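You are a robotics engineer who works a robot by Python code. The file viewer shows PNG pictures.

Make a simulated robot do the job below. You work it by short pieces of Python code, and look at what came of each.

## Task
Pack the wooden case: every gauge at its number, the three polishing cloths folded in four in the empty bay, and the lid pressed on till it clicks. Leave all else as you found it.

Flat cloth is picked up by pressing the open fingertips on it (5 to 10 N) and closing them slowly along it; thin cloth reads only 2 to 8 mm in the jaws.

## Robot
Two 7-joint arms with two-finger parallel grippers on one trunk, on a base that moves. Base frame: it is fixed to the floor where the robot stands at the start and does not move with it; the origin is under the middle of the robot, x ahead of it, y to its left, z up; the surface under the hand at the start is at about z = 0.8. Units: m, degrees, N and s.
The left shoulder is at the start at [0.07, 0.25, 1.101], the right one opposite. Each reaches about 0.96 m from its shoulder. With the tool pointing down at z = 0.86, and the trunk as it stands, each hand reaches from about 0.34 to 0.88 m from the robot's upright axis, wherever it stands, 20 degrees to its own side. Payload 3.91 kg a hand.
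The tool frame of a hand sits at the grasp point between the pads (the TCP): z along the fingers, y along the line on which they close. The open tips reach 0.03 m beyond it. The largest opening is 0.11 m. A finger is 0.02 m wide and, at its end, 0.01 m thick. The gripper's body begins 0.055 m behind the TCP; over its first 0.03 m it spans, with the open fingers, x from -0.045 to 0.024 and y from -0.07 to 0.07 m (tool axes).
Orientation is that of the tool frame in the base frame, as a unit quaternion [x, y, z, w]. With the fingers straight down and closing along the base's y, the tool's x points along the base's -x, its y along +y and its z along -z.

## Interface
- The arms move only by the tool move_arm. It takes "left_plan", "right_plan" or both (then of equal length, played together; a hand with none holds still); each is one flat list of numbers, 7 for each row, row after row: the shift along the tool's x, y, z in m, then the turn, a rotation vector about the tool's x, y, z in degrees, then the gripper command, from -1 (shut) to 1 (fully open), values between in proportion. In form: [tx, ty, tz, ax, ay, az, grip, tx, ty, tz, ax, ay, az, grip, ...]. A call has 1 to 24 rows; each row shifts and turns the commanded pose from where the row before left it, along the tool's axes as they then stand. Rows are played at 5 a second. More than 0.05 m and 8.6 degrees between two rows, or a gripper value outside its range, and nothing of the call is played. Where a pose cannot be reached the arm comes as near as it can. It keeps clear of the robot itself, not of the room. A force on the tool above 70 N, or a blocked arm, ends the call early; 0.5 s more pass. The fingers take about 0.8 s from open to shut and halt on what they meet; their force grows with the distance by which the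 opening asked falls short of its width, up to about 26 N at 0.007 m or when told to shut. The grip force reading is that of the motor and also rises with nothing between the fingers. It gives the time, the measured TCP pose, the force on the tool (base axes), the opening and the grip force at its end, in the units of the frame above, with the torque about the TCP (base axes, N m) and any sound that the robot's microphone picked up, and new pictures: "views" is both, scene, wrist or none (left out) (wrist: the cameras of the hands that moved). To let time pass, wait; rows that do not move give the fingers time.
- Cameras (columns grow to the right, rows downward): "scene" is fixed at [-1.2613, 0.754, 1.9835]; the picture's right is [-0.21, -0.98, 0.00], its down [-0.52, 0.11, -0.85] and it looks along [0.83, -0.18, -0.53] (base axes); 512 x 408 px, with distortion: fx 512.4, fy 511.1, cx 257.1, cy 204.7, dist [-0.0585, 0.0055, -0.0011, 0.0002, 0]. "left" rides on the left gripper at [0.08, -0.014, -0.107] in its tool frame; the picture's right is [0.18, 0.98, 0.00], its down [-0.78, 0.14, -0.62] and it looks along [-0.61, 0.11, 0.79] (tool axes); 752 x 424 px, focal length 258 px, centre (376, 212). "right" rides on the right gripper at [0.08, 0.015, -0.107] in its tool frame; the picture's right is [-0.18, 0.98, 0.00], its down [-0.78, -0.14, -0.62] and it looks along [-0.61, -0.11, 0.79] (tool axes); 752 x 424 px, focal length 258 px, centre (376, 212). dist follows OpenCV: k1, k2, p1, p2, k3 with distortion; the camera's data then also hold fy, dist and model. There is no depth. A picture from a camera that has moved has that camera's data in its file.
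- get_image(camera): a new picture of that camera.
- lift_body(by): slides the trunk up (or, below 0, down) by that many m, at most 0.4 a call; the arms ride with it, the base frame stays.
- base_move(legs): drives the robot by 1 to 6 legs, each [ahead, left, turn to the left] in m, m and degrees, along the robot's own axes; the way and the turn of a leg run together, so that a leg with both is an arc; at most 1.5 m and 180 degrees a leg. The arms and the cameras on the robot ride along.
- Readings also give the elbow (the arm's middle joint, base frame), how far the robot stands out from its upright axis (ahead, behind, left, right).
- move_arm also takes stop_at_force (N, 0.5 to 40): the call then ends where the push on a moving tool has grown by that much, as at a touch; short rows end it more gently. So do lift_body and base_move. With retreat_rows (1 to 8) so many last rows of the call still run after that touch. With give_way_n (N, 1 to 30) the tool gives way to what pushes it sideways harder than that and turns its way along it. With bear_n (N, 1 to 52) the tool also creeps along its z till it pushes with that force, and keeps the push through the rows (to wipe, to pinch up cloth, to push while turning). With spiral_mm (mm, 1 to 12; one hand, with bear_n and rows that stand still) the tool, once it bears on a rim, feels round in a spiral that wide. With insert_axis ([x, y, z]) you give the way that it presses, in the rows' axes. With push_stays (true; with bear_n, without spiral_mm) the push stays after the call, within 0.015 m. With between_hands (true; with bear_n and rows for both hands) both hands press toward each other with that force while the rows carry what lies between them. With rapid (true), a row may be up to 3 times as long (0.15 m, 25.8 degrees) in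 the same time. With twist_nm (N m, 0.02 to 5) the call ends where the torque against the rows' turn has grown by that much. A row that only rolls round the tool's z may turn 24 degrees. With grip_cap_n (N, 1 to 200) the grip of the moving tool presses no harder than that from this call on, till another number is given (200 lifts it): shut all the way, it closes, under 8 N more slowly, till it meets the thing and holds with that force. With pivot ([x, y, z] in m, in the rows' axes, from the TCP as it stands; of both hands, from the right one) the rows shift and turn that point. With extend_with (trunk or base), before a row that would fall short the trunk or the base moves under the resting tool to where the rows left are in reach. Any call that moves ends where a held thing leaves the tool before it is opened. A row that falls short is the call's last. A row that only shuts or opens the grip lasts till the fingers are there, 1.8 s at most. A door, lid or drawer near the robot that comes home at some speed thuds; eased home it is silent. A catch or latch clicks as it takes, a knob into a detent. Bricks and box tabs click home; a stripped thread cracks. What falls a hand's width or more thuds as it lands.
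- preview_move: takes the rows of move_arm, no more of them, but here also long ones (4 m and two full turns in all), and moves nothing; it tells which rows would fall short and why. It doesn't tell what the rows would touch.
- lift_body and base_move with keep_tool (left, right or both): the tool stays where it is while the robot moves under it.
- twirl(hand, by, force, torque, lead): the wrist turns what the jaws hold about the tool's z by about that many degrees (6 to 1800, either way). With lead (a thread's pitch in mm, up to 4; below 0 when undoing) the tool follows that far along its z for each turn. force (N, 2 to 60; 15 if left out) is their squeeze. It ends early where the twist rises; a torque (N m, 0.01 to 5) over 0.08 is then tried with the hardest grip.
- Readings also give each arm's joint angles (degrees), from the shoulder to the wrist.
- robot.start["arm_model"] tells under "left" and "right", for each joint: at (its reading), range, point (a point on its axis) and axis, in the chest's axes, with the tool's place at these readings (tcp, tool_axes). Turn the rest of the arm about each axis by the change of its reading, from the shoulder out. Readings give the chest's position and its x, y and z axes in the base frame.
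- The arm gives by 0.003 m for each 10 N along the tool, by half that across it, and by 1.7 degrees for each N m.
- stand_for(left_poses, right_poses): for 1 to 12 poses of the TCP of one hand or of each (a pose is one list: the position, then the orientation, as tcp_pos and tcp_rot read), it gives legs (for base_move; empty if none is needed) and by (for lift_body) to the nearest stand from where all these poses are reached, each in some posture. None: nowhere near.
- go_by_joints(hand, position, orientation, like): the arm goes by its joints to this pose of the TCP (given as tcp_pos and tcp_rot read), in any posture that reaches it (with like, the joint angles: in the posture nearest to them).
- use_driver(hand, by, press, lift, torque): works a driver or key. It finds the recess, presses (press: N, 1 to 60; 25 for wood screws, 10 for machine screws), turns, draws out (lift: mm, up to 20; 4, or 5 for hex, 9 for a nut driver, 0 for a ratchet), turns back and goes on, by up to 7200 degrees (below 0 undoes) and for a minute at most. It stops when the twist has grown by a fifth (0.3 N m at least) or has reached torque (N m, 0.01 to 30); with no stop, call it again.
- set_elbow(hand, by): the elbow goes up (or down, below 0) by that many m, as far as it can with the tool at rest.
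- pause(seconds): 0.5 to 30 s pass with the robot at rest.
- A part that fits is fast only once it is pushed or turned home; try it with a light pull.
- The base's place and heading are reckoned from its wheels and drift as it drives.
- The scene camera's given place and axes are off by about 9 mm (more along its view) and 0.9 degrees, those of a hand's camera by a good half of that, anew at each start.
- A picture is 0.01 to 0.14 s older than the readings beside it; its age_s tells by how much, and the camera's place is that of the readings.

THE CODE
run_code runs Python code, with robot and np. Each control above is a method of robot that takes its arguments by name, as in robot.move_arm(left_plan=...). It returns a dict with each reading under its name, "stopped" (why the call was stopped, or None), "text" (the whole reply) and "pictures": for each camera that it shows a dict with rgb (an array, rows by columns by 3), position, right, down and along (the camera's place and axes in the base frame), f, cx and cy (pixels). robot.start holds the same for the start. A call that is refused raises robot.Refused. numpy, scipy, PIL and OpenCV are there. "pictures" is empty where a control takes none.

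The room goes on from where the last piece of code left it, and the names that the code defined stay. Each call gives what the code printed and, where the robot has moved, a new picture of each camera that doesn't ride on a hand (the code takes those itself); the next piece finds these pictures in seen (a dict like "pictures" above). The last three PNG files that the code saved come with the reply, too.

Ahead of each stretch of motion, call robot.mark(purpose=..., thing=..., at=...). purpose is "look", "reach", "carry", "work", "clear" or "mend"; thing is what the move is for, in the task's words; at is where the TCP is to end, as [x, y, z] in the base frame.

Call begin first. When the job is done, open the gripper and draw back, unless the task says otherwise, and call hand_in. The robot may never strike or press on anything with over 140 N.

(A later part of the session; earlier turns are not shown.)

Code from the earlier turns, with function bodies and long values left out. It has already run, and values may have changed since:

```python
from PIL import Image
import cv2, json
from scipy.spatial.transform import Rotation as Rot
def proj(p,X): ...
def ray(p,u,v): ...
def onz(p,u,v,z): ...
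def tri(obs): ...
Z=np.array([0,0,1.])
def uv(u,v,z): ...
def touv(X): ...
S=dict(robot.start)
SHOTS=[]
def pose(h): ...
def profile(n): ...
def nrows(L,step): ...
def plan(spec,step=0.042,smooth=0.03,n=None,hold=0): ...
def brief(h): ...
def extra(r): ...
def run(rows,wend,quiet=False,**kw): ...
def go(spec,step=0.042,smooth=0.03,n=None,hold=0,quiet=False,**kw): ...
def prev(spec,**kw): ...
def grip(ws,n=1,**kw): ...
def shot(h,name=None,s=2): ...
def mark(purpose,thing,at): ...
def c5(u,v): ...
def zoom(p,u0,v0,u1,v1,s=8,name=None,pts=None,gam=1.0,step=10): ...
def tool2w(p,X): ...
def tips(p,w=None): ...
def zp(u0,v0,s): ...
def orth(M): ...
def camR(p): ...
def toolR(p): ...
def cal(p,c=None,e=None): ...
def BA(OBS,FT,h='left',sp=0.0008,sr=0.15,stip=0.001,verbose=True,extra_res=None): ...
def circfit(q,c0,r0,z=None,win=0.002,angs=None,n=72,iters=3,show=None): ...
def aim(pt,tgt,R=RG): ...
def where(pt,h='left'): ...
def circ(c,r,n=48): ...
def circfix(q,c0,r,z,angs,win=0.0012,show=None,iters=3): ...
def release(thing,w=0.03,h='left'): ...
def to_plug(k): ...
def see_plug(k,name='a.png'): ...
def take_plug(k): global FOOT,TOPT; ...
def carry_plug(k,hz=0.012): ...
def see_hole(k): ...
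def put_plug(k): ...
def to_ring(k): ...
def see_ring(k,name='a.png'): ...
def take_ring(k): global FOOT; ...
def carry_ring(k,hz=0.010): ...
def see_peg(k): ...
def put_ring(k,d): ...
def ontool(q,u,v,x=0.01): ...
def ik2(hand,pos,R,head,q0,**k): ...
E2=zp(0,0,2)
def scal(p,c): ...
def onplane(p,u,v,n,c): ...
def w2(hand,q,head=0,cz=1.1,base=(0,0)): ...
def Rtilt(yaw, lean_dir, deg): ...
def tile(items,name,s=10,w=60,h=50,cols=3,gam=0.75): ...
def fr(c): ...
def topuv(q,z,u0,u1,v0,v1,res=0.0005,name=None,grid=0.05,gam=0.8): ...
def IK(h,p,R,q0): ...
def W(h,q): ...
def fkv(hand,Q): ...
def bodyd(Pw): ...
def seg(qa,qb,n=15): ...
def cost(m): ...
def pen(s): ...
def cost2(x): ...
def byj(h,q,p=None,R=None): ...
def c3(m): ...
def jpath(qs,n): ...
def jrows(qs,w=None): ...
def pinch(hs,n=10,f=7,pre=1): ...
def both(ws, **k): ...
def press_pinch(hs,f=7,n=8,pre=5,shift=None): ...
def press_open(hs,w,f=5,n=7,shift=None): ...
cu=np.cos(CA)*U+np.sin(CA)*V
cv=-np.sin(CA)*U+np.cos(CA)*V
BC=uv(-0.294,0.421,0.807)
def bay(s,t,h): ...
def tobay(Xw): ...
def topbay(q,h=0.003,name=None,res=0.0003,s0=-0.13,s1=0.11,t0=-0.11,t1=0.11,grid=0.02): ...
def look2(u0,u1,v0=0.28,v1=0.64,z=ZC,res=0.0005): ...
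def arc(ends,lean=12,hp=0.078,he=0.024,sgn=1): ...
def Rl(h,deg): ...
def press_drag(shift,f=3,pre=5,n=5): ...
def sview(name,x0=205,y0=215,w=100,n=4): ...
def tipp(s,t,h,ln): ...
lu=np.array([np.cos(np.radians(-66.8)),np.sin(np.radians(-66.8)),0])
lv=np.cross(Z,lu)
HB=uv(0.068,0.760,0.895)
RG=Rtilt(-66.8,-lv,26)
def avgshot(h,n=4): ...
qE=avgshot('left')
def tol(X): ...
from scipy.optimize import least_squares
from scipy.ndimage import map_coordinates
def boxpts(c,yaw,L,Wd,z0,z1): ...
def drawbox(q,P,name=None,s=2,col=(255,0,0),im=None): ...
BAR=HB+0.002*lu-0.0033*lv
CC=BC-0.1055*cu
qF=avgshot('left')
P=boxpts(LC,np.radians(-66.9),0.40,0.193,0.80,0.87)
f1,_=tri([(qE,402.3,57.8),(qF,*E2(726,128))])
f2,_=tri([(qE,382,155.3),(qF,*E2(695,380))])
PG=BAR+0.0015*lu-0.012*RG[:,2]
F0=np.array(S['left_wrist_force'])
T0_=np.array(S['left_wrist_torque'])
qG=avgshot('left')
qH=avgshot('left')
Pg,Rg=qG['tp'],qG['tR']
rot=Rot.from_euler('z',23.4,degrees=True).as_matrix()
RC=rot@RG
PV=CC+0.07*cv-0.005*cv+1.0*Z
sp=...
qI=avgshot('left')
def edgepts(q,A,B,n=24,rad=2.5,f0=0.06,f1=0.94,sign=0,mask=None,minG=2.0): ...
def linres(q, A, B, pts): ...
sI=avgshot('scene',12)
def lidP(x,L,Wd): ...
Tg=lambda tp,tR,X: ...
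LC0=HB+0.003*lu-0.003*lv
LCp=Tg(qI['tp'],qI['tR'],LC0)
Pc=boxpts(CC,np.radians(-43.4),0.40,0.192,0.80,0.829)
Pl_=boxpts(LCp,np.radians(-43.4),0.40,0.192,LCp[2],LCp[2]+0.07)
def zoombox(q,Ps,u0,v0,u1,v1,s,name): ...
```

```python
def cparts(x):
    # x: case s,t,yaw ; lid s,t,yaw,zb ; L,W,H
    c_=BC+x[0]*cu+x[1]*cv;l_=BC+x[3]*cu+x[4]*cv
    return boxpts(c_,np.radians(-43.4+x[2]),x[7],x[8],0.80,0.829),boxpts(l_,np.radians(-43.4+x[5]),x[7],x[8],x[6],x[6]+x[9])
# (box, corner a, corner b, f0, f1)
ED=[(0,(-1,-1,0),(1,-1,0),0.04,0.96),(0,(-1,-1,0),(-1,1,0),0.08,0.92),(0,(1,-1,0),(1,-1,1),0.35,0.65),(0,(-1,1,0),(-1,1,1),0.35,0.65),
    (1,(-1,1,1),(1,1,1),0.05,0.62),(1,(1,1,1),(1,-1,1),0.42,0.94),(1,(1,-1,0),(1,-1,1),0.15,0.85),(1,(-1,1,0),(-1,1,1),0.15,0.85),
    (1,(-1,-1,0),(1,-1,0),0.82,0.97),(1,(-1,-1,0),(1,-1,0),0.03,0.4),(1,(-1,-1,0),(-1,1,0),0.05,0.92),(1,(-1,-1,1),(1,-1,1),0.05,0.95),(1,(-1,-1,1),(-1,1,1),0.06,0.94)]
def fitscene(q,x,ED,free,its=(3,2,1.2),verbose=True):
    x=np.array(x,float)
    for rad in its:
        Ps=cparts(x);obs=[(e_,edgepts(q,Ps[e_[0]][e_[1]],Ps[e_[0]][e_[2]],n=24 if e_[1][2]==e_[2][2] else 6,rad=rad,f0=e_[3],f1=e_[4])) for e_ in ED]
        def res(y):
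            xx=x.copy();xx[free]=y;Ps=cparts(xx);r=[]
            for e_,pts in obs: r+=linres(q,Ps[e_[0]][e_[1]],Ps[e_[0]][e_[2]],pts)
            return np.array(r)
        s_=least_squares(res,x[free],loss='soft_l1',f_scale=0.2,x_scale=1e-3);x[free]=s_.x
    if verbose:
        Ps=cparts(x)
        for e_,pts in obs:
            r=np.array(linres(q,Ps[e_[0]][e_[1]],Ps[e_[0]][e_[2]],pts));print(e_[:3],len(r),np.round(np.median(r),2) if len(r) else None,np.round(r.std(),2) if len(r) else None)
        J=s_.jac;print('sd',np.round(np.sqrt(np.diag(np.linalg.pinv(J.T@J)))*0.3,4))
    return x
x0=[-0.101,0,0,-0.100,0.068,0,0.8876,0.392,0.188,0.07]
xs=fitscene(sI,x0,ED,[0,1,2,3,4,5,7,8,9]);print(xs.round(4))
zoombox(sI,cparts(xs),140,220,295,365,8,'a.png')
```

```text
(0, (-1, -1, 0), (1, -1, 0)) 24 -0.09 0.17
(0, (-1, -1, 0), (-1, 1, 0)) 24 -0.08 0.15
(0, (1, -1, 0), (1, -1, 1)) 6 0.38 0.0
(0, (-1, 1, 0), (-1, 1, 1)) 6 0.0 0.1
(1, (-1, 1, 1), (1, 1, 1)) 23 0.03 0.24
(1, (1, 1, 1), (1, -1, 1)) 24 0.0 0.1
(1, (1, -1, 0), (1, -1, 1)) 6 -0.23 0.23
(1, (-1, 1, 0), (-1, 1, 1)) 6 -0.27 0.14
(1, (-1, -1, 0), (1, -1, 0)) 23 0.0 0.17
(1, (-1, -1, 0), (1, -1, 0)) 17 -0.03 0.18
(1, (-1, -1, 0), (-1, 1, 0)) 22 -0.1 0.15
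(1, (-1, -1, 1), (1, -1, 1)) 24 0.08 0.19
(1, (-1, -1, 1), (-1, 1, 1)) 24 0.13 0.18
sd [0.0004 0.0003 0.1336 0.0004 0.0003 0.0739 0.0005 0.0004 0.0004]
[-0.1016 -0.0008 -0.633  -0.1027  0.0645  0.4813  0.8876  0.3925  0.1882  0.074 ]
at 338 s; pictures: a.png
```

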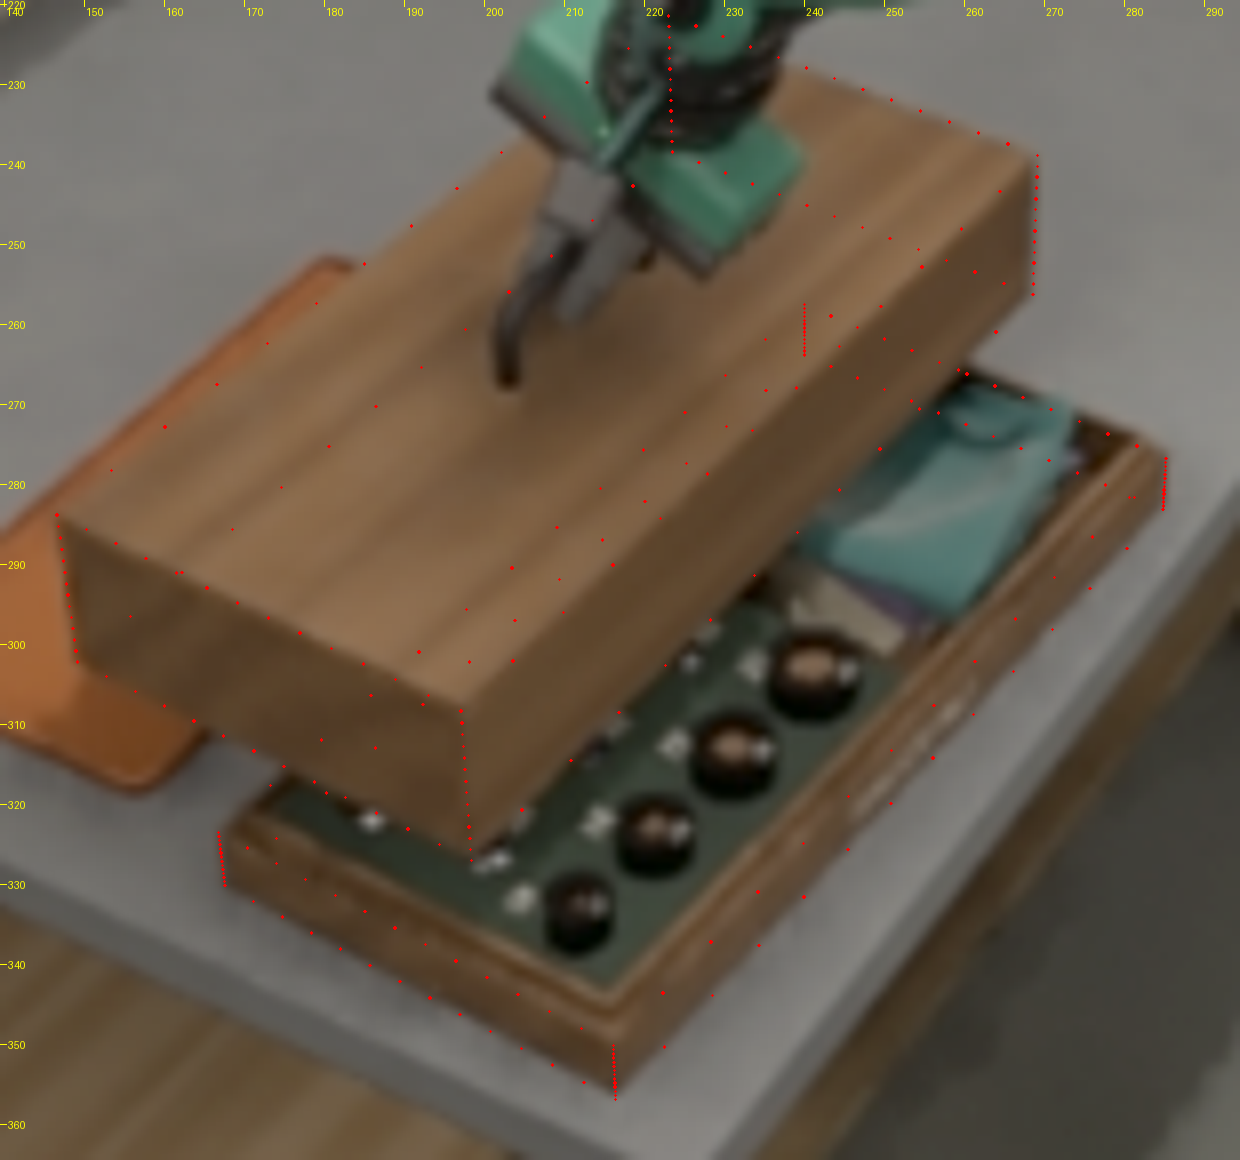

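```python
def pixline(q,p0,p1,n=30,rad=3,sign=0):
    A=onz(q,*p0,0.8);B=onz(q,*p1,0.8)
    return edgepts(q,A,B,n=n,rad=rad,f0=0.0,f1=1.0,sign=sign)
def lineon(q,pts,z):
    X=np.array([tobay(onz(q,u_,v_,z)) for u_,v_ in pts]);k=np.polyfit(X[:,0]+0.104,X[:,1],1)
    r=X[:,1]-np.polyval(k,X[:,0]+0.104);ok=abs(r)<max(2*r.std(),1e-4);k=np.polyfit(X[ok,0]+0.104,X[ok,1],1)
    return 'n=%d t@centre=%.4f yaw=%.2f sd=%.4f srange %.3f..%.3f'%(len(pts),k[1],np.degrees(k[0]),r[ok].std(),X[:,0].min(),X[:,0].max())
near=pixline(qI,E2(122,16),E2(333,465));far=pixline(qI,E2(1068,14),E2(876,460))
for z in [0.9576,0.9616,0.9636]:
    print(z,lineon(qI,near,z),'|',lineon(qI,far,z))
lipin=pixline(qI,(19.5,8),(142,241),rad=2)
out=pixline(qI,(7,10),(137,247),rad=2)
print('lip inner',lineon(qI,lipin,0.837));print('outer',lineon(qI,out,0.829),lineon(qI,out,0.825))
print('divider',[tobay(onz(qI,u_,v_,0.829)).round(4) for u_,v_ in[(85,109.6),(105,110.1)]])
print('foot',tobay(onz(qI,*E2(724,153),0.9616)).round(4))
print('tcp',tobay(qI['tp']).round(4))
# the case from earlier pictures of the same camera
for i in [125,139,156,161,166,171,176,196]:
    q=cal(SHOTS[i]);o=[]
    Pk=boxpts(BC-0.1035*cu,np.radians(-43.4),0.3835,0.179,0.8,0.837)
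    pts=edgepts(q,Pk[(-1,1,1)],Pk[(1,1,1)],n=40,rad=3,f0=0.02,f1=0.98)
    if len(pts)>5: print(i,'far lip outer',lineon(q,pts,0.837))
zoom(qI,0,0,160,130,8,'a.png',pts=near+lipin+out,gam=0.7)
```

```text
0.9576 n=29 t@centre=-0.0295 yaw=1.43 sd=0.0002 srange -0.159..-0.069 | n=30 t@centre=0.1669 yaw=0.04 sd=0.0001 srange -0.192..-0.023
0.9616 n=29 t@centre=-0.0283 yaw=1.43 sd=0.0002 srange -0.160..-0.072 | n=30 t@centre=0.1620 yaw=0.04 sd=0.0001 srange -0.191..-0.028
0.9636 n=29 t@centre=-0.0276 yaw=1.43 sd=0.0002 srange -0.160..-0.074 | n=30 t@centre=0.1595 yaw=0.04 sd=0.0001 srange -0.191..-0.030
lip inner n=30 t@centre=-0.0856 yaw=-0.06 sd=0.0000 srange -0.142..0.038
outer n=30 t@centre=-0.0943 yaw=-0.05 sd=0.0000 srange -0.139..0.052 n=30 t@centre=-0.0959 yaw=-0.05 sd=0.0000 srange -0.139..0.055
divider [array([-0.0849, -0.0821,  0.022 ]), array([-0.0848, -0.0716,  0.022 ])]
foot [-0.1498  0.0663  0.1546]
tcp [-0.1034  0.0632  0.1933]
125 far lip outer n=35 t@centre=0.0863 yaw=-0.12 sd=0.0002 srange -0.289..0.071
139 far lip outer n=40 t@centre=0.0870 yaw=-0.26 sd=0.0005 srange -0.286..0.081
156 far lip outer n=30 t@centre=0.0866 yaw=0.20 sd=0.0011 srange -0.286..0.024
161 far lip outer n=37 t@centre=0.0869 yaw=0.65 sd=0.0017 srange -0.289..0.071
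166 far lip outer n=28 t@centre=0.0876 yaw=0.84 sd=0.0014 srange -0.289..-0.014
171 far lip outer n=30 t@centre=0.0871 yaw=-0.32 sd=0.0014 srange -0.287..0.004
176 far lip outer n=35 t@centre=0.0877 yaw=-0.68 sd=0.0014 srange -0.287..0.061
196 far lip outer n=39 t@centre=0.0878 yaw=-0.51 sd=0.0002 srange -0.287..0.080
at 338 s; pictures: a.png
```

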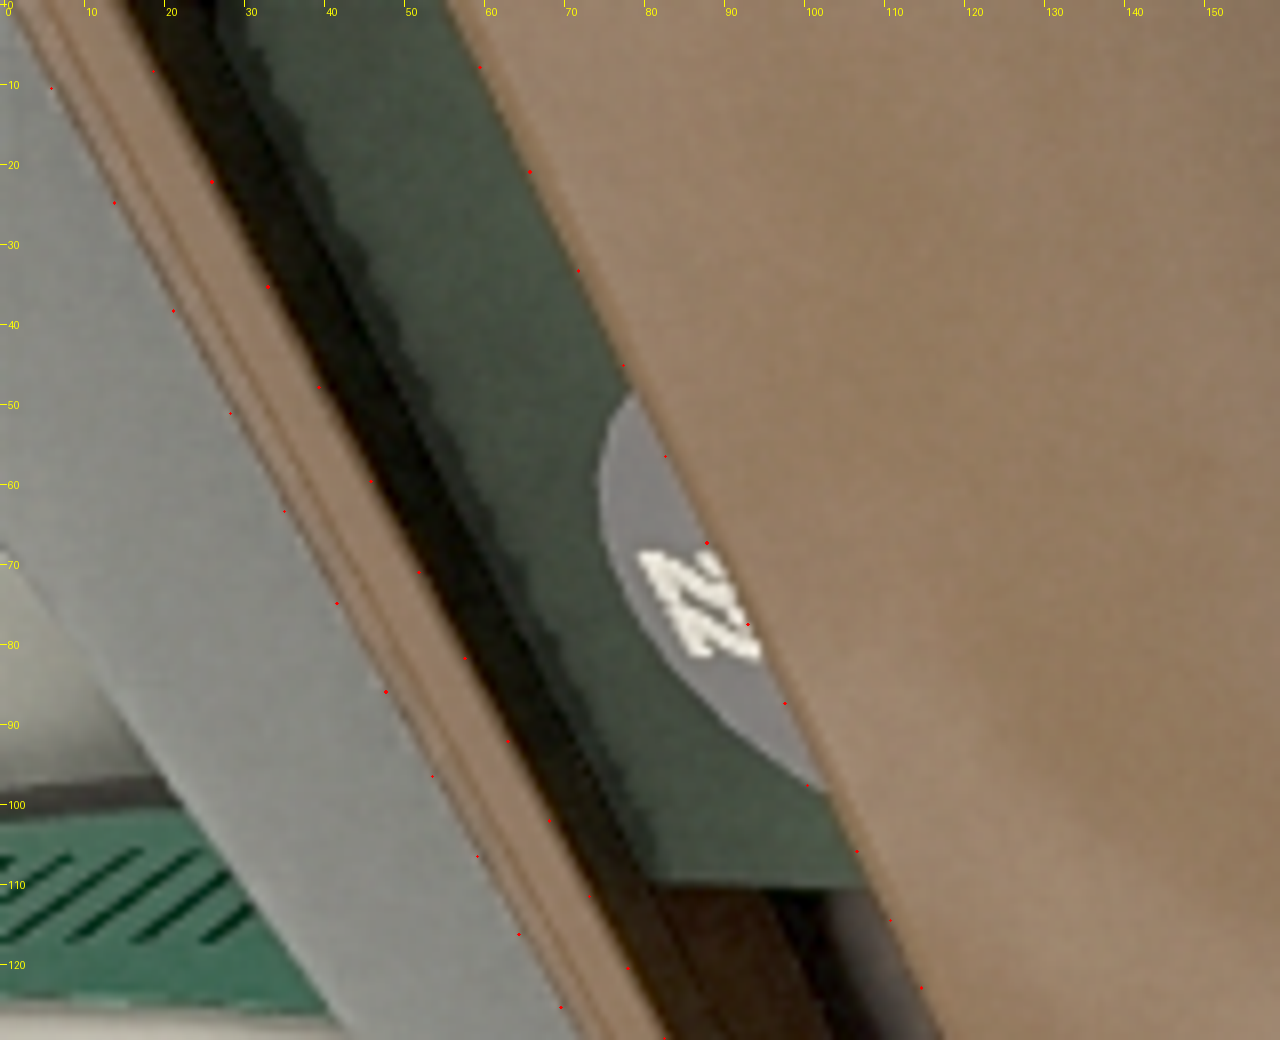

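```python
def lineon2(q,pts,z):
    X=np.array([tol(onz(q,u_,v_,z)) for u_,v_ in pts]);k=np.polyfit(X[:,0],X[:,1],1)
    r=X[:,1]-np.polyval(k,X[:,0]);ok=abs(r)<max(2*r.std(),1e-4);k=np.polyfit(X[ok,0],X[ok,1],1)
    return 'n=%d v@c=%.4f yaw=%.2f sd=%.4f'%(len(pts),k[1],np.degrees(k[0]),r[ok].std())
print('E near bottom',lineon2(qE,pixline(qE,E2(532,14),E2(562,440)),0.8),'| far top',lineon2(qE,pixline(qE,E2(1012,14),E2(873,372)),0.874),tol(qE['position']).round(3))
print('F near',lineon2(qF,pixline(qF,E2(309,14),E2(443,470)),0.874),'| far',lineon2(qF,pixline(qF,E2(1003,14),E2(873,372)),0.874),tol(qF['position']).round(3))
print('G near',lineon2(qG,pixline(qG,E2(122,16),E2(333,465)),0.874),'| far',lineon2(qG,pixline(qG,E2(1068,14),E2(876,460)),0.874),tol(qG['position']).round(3))
print('H near',lineon2(qH,pixline(qH,E2(122,16),E2(333,465)),0.8957),'| far',lineon2(qH,pixline(qH,E2(1068,14),E2(876,460)),0.8957))
print('rel rot I vs commanded',Rot.from_matrix(qI['tR']@RC.T).as_rotvec(degrees=True), 'in bay axes',[Rot.from_matrix(qI['tR']@RC.T).as_rotvec(degrees=True)@a_ for a_ in(cu,cv,Z)])
print(tobay(qI['position']))
# bench front edge and wall foot as level references
print('bench edge',lineon(qI,pixline(qI,E2(20,165),E2(262,505)),0.8))
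print('wall foot',lineon(qI,pixline(qI,E2(1262,20),E2(950,530)),0.8))
zoom(qI,50,0,180,240,5,'a.png',pts=near,gam=0.7)
```

```text
E near bottom n=29 v@c=-0.1005 yaw=0.32 sd=0.0002 | far top n=30 v@c=0.0899 yaw=0.20 sd=0.0001 [-0.072 -0.139  1.088]
F near n=30 v@c=-0.1010 yaw=0.44 sd=0.0001 | far n=30 v@c=0.0896 yaw=0.15 sd=0.0001 [-0.069 -0.08   1.034]
G near n=30 v@c=-0.1007 yaw=0.41 sd=0.0000 | far n=30 v@c=0.0895 yaw=0.16 sd=0.0001 [-0.068 -0.063  0.997]
H near n=30 v@c=-0.1082 yaw=0.51 sd=0.0000 | far n=30 v@c=0.0821 yaw=0.46 sd=0.0001
rel rot I vs commanded [0.2964 0.1793 0.1882] in bay axes [np.float64(0.09218219546192032), np.float64(0.3339198364851877), np.float64(0.188165838146378)]
[-0.1746  0.0088  0.2775]
bench edge n=29 t@centre=-0.1243 yaw=3.37 sd=0.0000 srange -0.087..0.083
wall foot n=22 t@centre=0.5875 yaw=-1.17 sd=0.0082 srange -0.245..0.349
at 338 s; pictures: a.png
```

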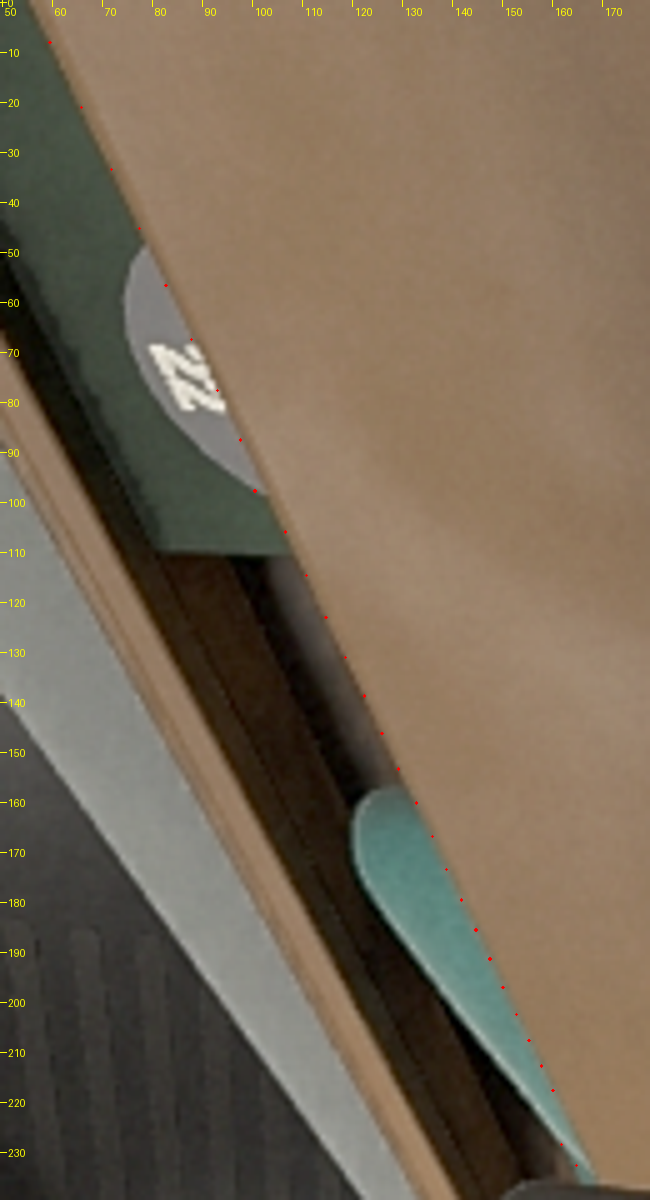

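```python
np.set_printoptions(linewidth=200)
for row,x0_ in [(10,54),(75,85),(135,113),(215,153)]:
    for nm,q in [('G',qG),('H',qH),('I',qI)]:
        a_=q['rgb'][row,x0_:x0_+13].astype(int);print(row,nm,'R-B',a_[:,0]-a_[:,2],' G',a_[:,1])
for nm,q in [('G',qG),('H',qH),('I',qI)]:
    f_=np.array(pixline(q,E2(1068,14),E2(876,460)));k=np.polyfit(f_[:,1],f_[:,0],1);print(nm,'far',np.polyval(k,[10,220]).round(2))
    n_=np.array(pixline(q,E2(122,16),E2(333,465)));k=np.polyfit(n_[:,1],n_[:,0],1);print(nm,'near',np.polyval(k,[10,220]).round(2))
    g_=q['rgb'].astype(float).sum(2)
    print(nm,'foot top',[round(float(np.interp((g_[58,361]+g_[68,361])/2,g_[58:69,361][::-1],np.arange(58,69)[::-1])),2)])
```

```text
10 G R-B [ 6  6  4  4  4  4  6  9 23 38 43 44 42]  G [89 88 87 87 85 86 84 84 78 61 67 75 78]
10 H R-B [ 8  6  6  8  7  6  6 14 25 38 43 44 41]  G [91 91 92 90 88 88 88 91 83 64 67 73 75]
10 I R-B [ 4  4  3  4  5 11 25 42 52 53 50 47 47]  G [49 50 53 53 52 50 50 80 82 84 97 96 95]
75 G R-B [ 7  6  6  5  5  5  8 18 33 45 49 46 43]  G [95 92 92 91 91 90 92 97 70 74 83 88 87]
75 H R-B [ 7  6  7  6  6  8 10 18 34 45 45 44 44]  G [95 97 97 99 99 98 97 98 66 73 83 87 88]
75 I R-B [20 17 18 18 20 21 25 36 48 52 53 52 52]  G [149  86  86 123 174 193 176  80  69  84  96  96  96]
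135 G R-B [ 6  5  6  8  6  6 10 20 36 47 50 50 49]  G [100 100  99  97  99  98  99  99  71  80  83  88  91]
135 H R-B [ 5  5  5  6  7  5  7 19 34 45 50 48 48]  G [103 103 104 104 100 102 102 102  71  78  82  83  85]
135 I R-B [ 8  9  9 10 13 18 25 36 46 54 57 56 54]  G [15 23 27 31 36 42 39 39 78 86 88 92 93]
215 G R-B [ 6  5  6  9 18 35 50 57 57 56 58 59 58]  G [105 105 105 107 100  93  93  86  87  87  86  88  87]
215 H R-B [ 7  7  6  9 16 31 46 55 59 58 56 56 57]  G [109 106 106 105 102  90  84  83  84  83  83  84  85]
215 I R-B [-12 -19 -24 -26 -24 -11  17  43  57  59  59  58  60]  G [143 122 119 112 111 108  95  87  90  88  89  90  88]
G far [531.72 441.65]
G near [ 62.06 160.17]
G foot top [62.12]
H far [531.59 441.87]
H near [ 62.04 160.38]
H foot top [62.22]
I far [531.72 441.63]
I near [ 60.71 160.68]
I foot top [61.46]
at 338 s; pictures: none, as the robot has not moved
```

```python
Pn,Rn_=pose('left')
RC2=Rot.from_rotvec(-np.radians(1.25)*Z).as_matrix()@Rot.from_rotvec(-np.radians(0.8)*cv).as_matrix()@qI['tR']
Pt=Pn-0.066*cv+0.001*cu
mark('carry','lid',Pt-0.0586*Z)
go({'left':[(Pn-0.04*cv-0.006*Z,RC2,0),(Pt-0.016*Z,RC2,0),(Pt-0.039*Z,RC2,0)]},step=0.014,smooth=0.012,hold=2)
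qJ=avgshot('left');sJ=avgshot('scene',12)
print(tobay(qJ['tp']).round(4),[round(Rot.from_matrix(qJ['tR']@RC2.T).as_rotvec(degrees=True)@a_,2) for a_ in(cu,cv,Z)])
zb=0.8876+qJ['tp'][2]-qI['tp'][2]
xj=np.array(xs);xj[3:7]=[-0.1017,-0.001,-0.6,zb]
ED2=[(0,(-1,-1,0),(1,-1,0),0.04,0.96),(0,(-1,-1,0),(-1,1,0),0.08,0.92),(0,(1,-1,0),(1,-1,1),0.35,0.65),(0,(-1,1,0),(-1,1,1),0.35,0.65),
    (1,(-1,1,1),(1,1,1),0.05,0.6),(1,(1,1,1),(1,-1,1),0.5,0.94),(1,(1,-1,0),(1,-1,1),0.15,0.85),(1,(-1,1,0),(-1,1,1),0.15,0.85),
    (1,(-1,-1,1),(1,-1,1),0.05,0.95),(1,(-1,-1,1),(-1,1,1),0.06,0.94)]
xj=fitscene(sJ,xj,ED2,[0,1,2,3,4,5]);print(xj.round(4))
zoombox(sJ,cparts(xj),150,220,305,365,8,'a.png')
Image.fromarray(qJ['rgb']).resize((1504,848),Image.LANCZOS).save('b.png')
```

```text
> left_mean force: [0.22, 0.45, -5.33]
   > right_mean force: [-0.01, 0.33, 0.04]
   > left joints allow a turn about the tool's z of: [90.0, -310.0]
left t=340.2 xyz [-0.031   0.579   0.9613] uv [-0.3959  0.4236  0.9613] yaw -44.0 zax [ 0.312  0.309 -0.898] open 0.0116 gf 26.2 F [0.3, 0.6, -5.3] T [-0.09, 0.05, -0.01] q [39.2, 134.7, -82.8, 124.8, 101.2, -19.8, -83.3] stopped: None
[-0.1019 -0.0034  0.1543] [np.float64(0.01), np.float64(0.02), np.float64(0.2)]
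(0, (-1, -1, 0), (1, -1, 0)) 24 -0.1 0.16
(0, (-1, -1, 0), (-1, 1, 0)) 24 -0.09 0.13
(0, (1, -1, 0), (1, -1, 1)) 6 0.38 0.0
(0, (-1, 1, 0), (-1, 1, 1)) 6 -0.0 0.11
(1, (-1, 1, 1), (1, 1, 1)) 23 -0.1 0.12
(1, (1, 1, 1), (1, -1, 1)) 24 -0.79 0.09
(1, (1, -1, 0), (1, -1, 1)) 6 0.35 0.13
(1, (-1, 1, 0), (-1, 1, 1)) 6 -0.0 0.19
(1, (-1, -1, 1), (1, -1, 1)) 24 0.0 0.06
(1, (-1, -1, 1), (-1, 1, 1)) 24 -0.29 0.12
sd [0.0003 0.0003 0.133  0.0004 0.0002 0.0991]
[-0.1017 -0.0008 -0.6309 -0.1014 -0.0017 -0.3274  0.8486  0.3925  0.1882  0.074 ]
at 340 s; pictures: scene, a.png, b.png
```

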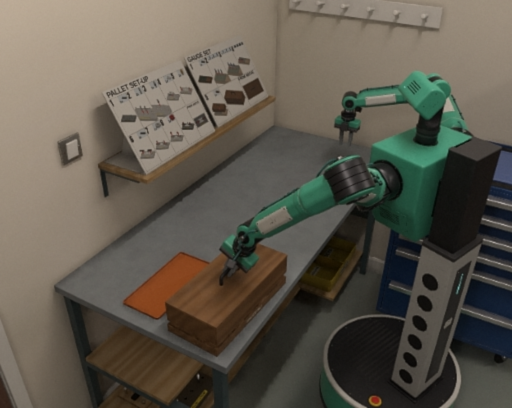

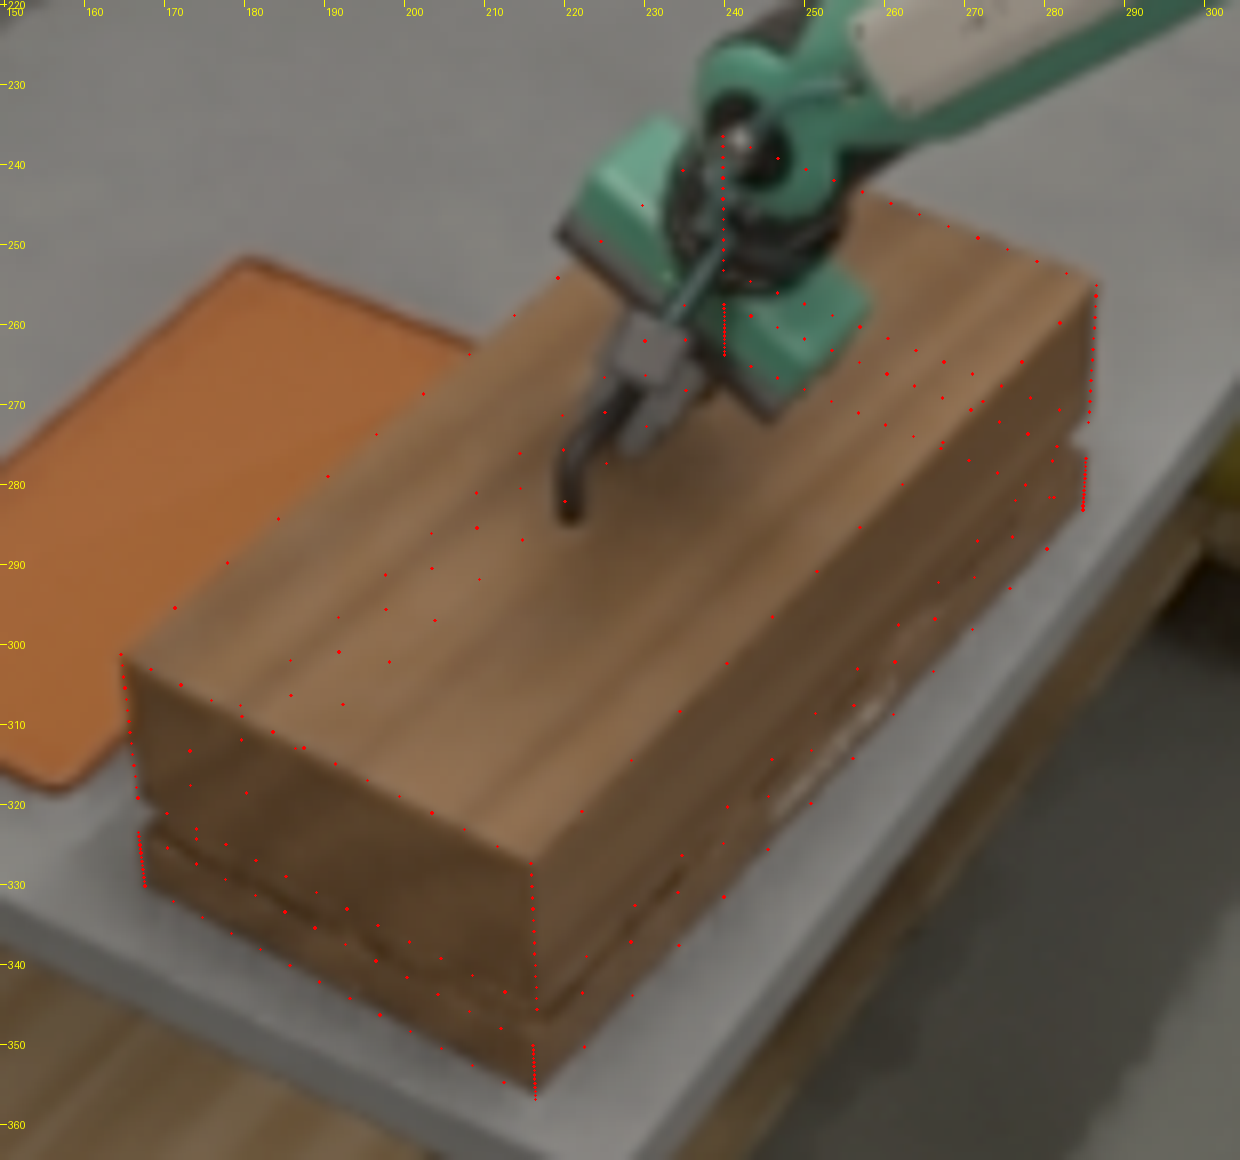

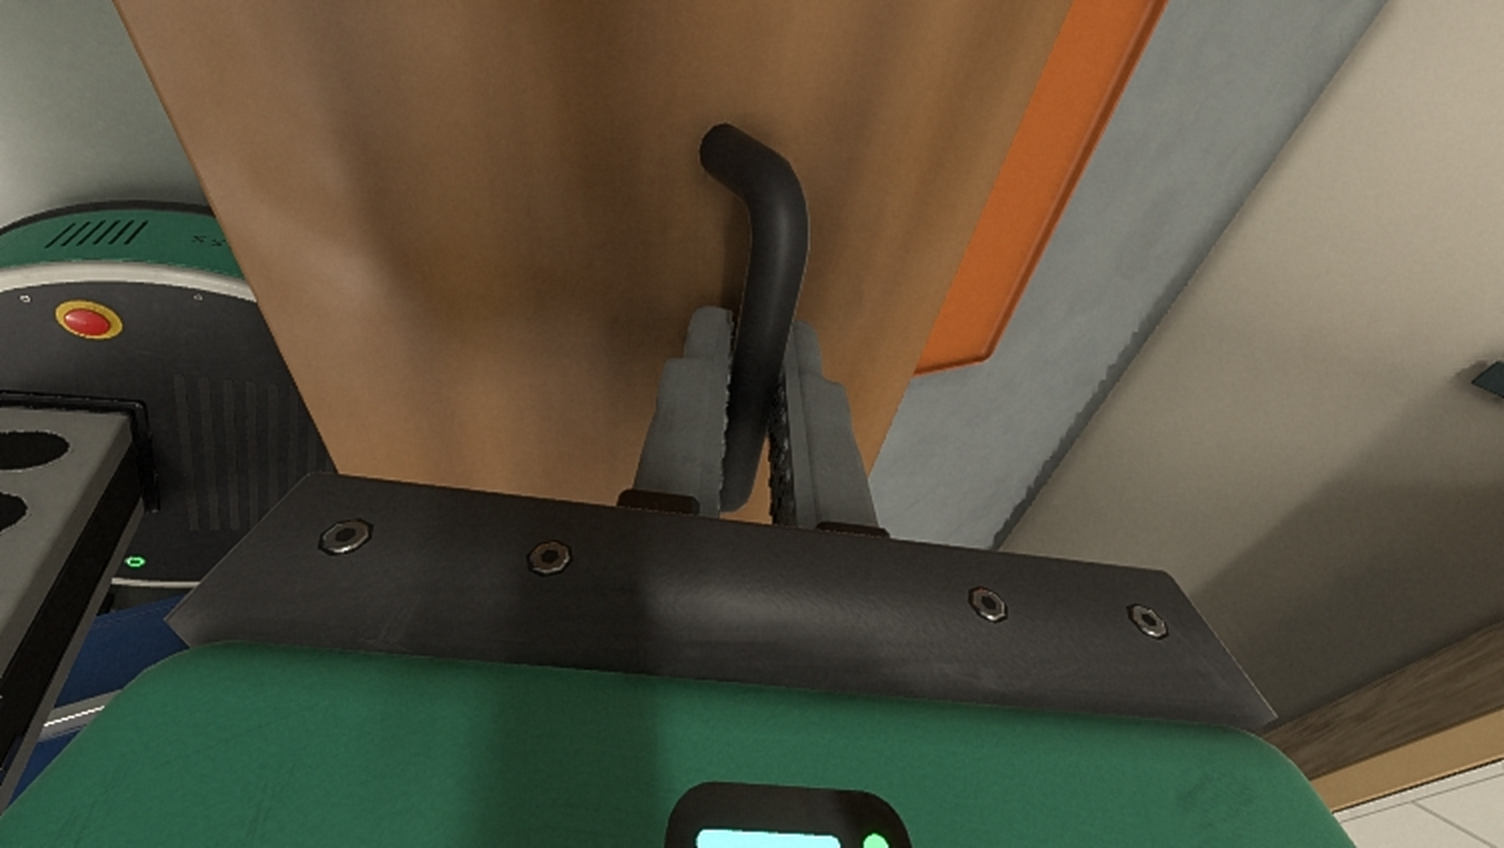

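```python
Pn,Rn_=pose('left')
RC3=Rot.from_rotvec(-np.radians(0.05)*Z).as_matrix()@RC2
mark('carry','lid',Pn-0.02*Z)
r=go({'left':[(Pn+0.0005*cv-0.006*Z,RC3,0),(Pn+0.0005*cv-0.026*Z,RC3,0)]},step=0.003,smooth=0.003,stop_at_force=6)
print(r['text'])
print('bottom z',zb+pose('left')[0][2]-Pn[2])
sK=avgshot('scene',12)
xk=np.array(xj);xk[6]=zb+pose('left')[0][2]-Pn[2]
zoom(sK,150,220,305,365,8,'a.png',gam=0.7)
```

```text
> left joints allow a turn about the tool's z of: [90.0, -310.0]
   > stopped in row 9 (left hand): the force on the tool changed by as much as was asked; the commanded pose now lies on the row's line, as far along as the tool got
left t=342.5 xyz [-0.031   0.5799  0.946 ] uv [-0.3965  0.4243  0.946 ] yaw -44.3 zax [ 0.319  0.305 -0.897] open 0.0116 gf 26.1 F [-1.1, 0.3, -4.8] T [-0.05, 0.03, 0.0] q [37.4, 133.1, -83.9, 124.1, 99.7, -16.9, -82.5] stopped: stopped in row 9 (left hand): the force on the tool changed by as much as was asked; the commanded pose now lies on the row's line, as far along as the tool got
clock: 342.5
left_tcp_pos: [-0.031, 0.5799, 0.946]
left_tcp_rot: [0.369, 0.901, 0.207, 0.092]
left_wrist_force: [-1.1, 0.3, -4.8]
left_wrist_torque: [-0.05, 0.03, 0.0]
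left_opening: 0.0116
left_grip_force: 26.1
left_joint angles: [37.4, 133.1, -83.9, 124.1, 99.7, -16.9, -82.5]
left_elbow: [-0.273, 0.3351, 1.3849]
right_tcp_pos: [0.794, -0.079, 0.9689]
right_tcp_rot: [0.939, -0.344, 0.0, -0.001]
right_wrist_force: [-0.2, 0.4, 0.1]
right_wrist_torque: [-0.07, -0.03, 0.01]
right_opening: 0.0304
right_grip_force: 0.1
right_joint angles: [103.5, 46.3, -113.2, 87.4, 100.1, -77.1, -73.2]
right_elbow: [0.63, -0.4059, 1.2381]
left joints allow a turn about the tool's z of: [90.0, -310.0]
trunk travel left (down, up): [-0.613, 0.327]
robot x, y, heading: [0.0667, -0.1094, 28.7]
stands out: [0.72, 0.29, 0.74, 0.61]
chest position: [0.0697, -0.1097, 1.1775]
chest axes: [[0.8783, 0.4781, -0.0023], [-0.4781, 0.8783, -0.0012], [0.0015, 0.0021, 1.0]]
stopped in row 9 (left hand): the force on the tool changed by as much as was asked; the commanded pose now lies on the row's line, as far along as the tool got
bottom z 0.8332999999999999
at 342 s; pictures: scene, a.png
```

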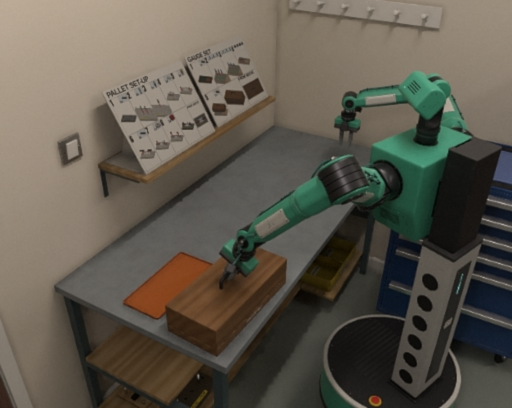

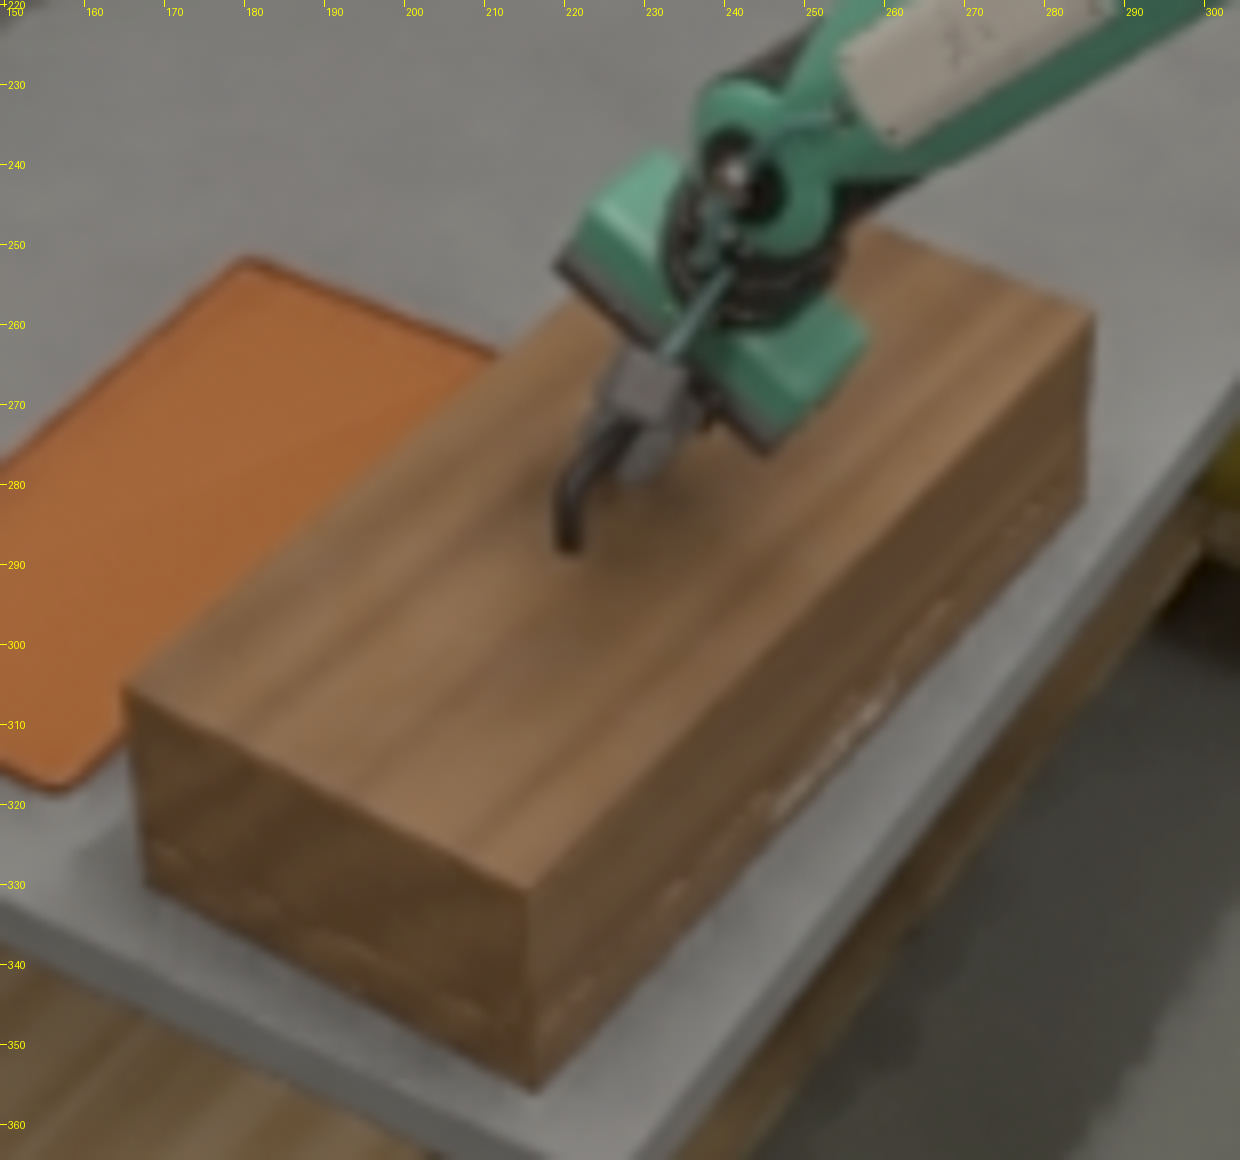

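```python
Pn,Rn_=pose('left');Pk=Pn.copy()
mark('work','lid',Pn-0.005*Z)
r=go({'left':[(Pn-0.02*Z,Rn_,0)]},step=0.002,smooth=0.0,stop_at_force=32)
print(r['text'])
print('bottom z',0.8333+pose('left')[0][2]-Pk[2])
```

```text
> left joints allow a turn about the tool's z of: [90.0, -310.0]
   > heard: snap
   > stopped in row 11 (left hand): the force on the tool changed by as much as was asked; the commanded pose now lies on the row's line, as far along as the tool got
left t=345.2 xyz [-0.0293  0.58    0.9408] uv [-0.3953  0.4255  0.9408] yaw -44.4 zax [ 0.322  0.314 -0.893] open 0.0116 gf 25.8 F [1.9, 1.5, -0.8] T [0.05, -0.01, 0.0] q [36.0, 132.5, -84.2, 124.2, 97.1, -14.9, -79.8] stopped: stopped in row 11 (left hand): the force on the tool changed by as much as was asked; the commanded pose now lies on the row's line, as far along as the tool got
clock: 345.2
left_tcp_pos: [-0.0293, 0.58, 0.9408]
left_tcp_rot: [0.369, 0.9, 0.212, 0.092]
left_wrist_force: [1.9, 1.5, -0.8]
left_wrist_torque: [0.05, -0.01, 0.0]
left_opening: 0.0116
left_grip_force: 25.8
left_joint angles: [36.0, 132.5, -84.2, 124.2, 97.1, -14.9, -79.8]
left_elbow: [-0.2681, 0.3409, 1.386]
right_tcp_pos: [0.7944, -0.0795, 0.9682]
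right_tcp_rot: [0.939, -0.344, 0.0, -0.001]
right_wrist_force: [0.1, 0.0, 0.4]
right_wrist_torque: [-0.02, 0.0, 0.01]
right_opening: 0.0304
right_grip_force: 0.0
right_joint angles: [103.5, 46.3, -113.2, 87.4, 100.0, -77.1, -73.2]
right_elbow: [0.63, -0.4059, 1.2381]
left joints allow a turn about the tool's z of: [90.0, -310.0]
trunk travel left (down, up): [-0.613, 0.327]
robot x, y, heading: [0.0668, -0.1094, 28.6]
stands out: [0.72, 0.29, 0.74, 0.61]
chest position: [0.0705, -0.1101, 1.1773]
chest axes: [[0.8784, 0.4778, -0.0026], [-0.4779, 0.8784, -0.0006], [0.002, 0.0018, 1.0]]
heard: snap
stopped in row 11 (left hand): the force on the tool changed by as much as was asked; the commanded pose now lies on the row's line, as far along as the tool got
bottom z 0.8281000000000001
at 345 s; pictures: scene
```

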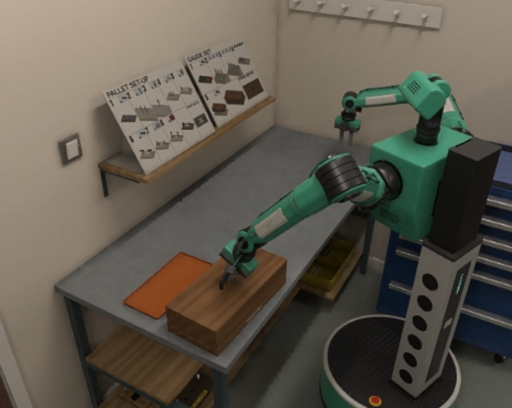

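```python
sL=avgshot('scene',10)
Pn,Rn_=pose('left');Ph=Pn.copy()
mark('work','lid',Pn+0.003*Z)
r=go({'left':[(Pn+0.0032*Z,Rn_,0)]},n=5,smooth=0.0,hold=3,stop_at_force=11)
print([l for l in r['text'].split('\n') if 'heard' in l or 'mean' in l],pose('left')[0]-Ph)
sM=avgshot('scene',10)
d_=np.abs(sM['rgb'].astype(float)-sL['rgb'].astype(float)).sum(2)
Image.fromarray(np.clip(d_[220:365,150:305]*4,0,255).astype(np.uint8)).resize((930,870),Image.NEAREST).save('b.png')
zoom(sM,150,220,305,365,7,'a.png',gam=0.7)
```

```text
> left_mean force: [3.73, 2.82, -8.38]
   > right_mean force: [-0.03, 0.39, 0.26]
   > left joints allow a turn about the tool's z of: [90.0, -310.0]
left t=346.9 xyz [-0.0295  0.5799  0.9408] uv [-0.3954  0.4253  0.9408] yaw -44.3 zax [ 0.316  0.304 -0.899] open 0.0116 gf 26.2 F [3.6, 1.5, -9.9] T [0.06, 0.07, -0.02] q [36.6, 132.5, -84.1, 124.2, 98.4, -16.0, -81.0] stopped: None
['left_mean force: [3.73, 2.82, -8.38]', 'right_mean force: [-0.03, 0.39, 0.26]'] [-0.0002 -0.0001  0.    ]
at 347 s; pictures: scene, b.png, a.png
```

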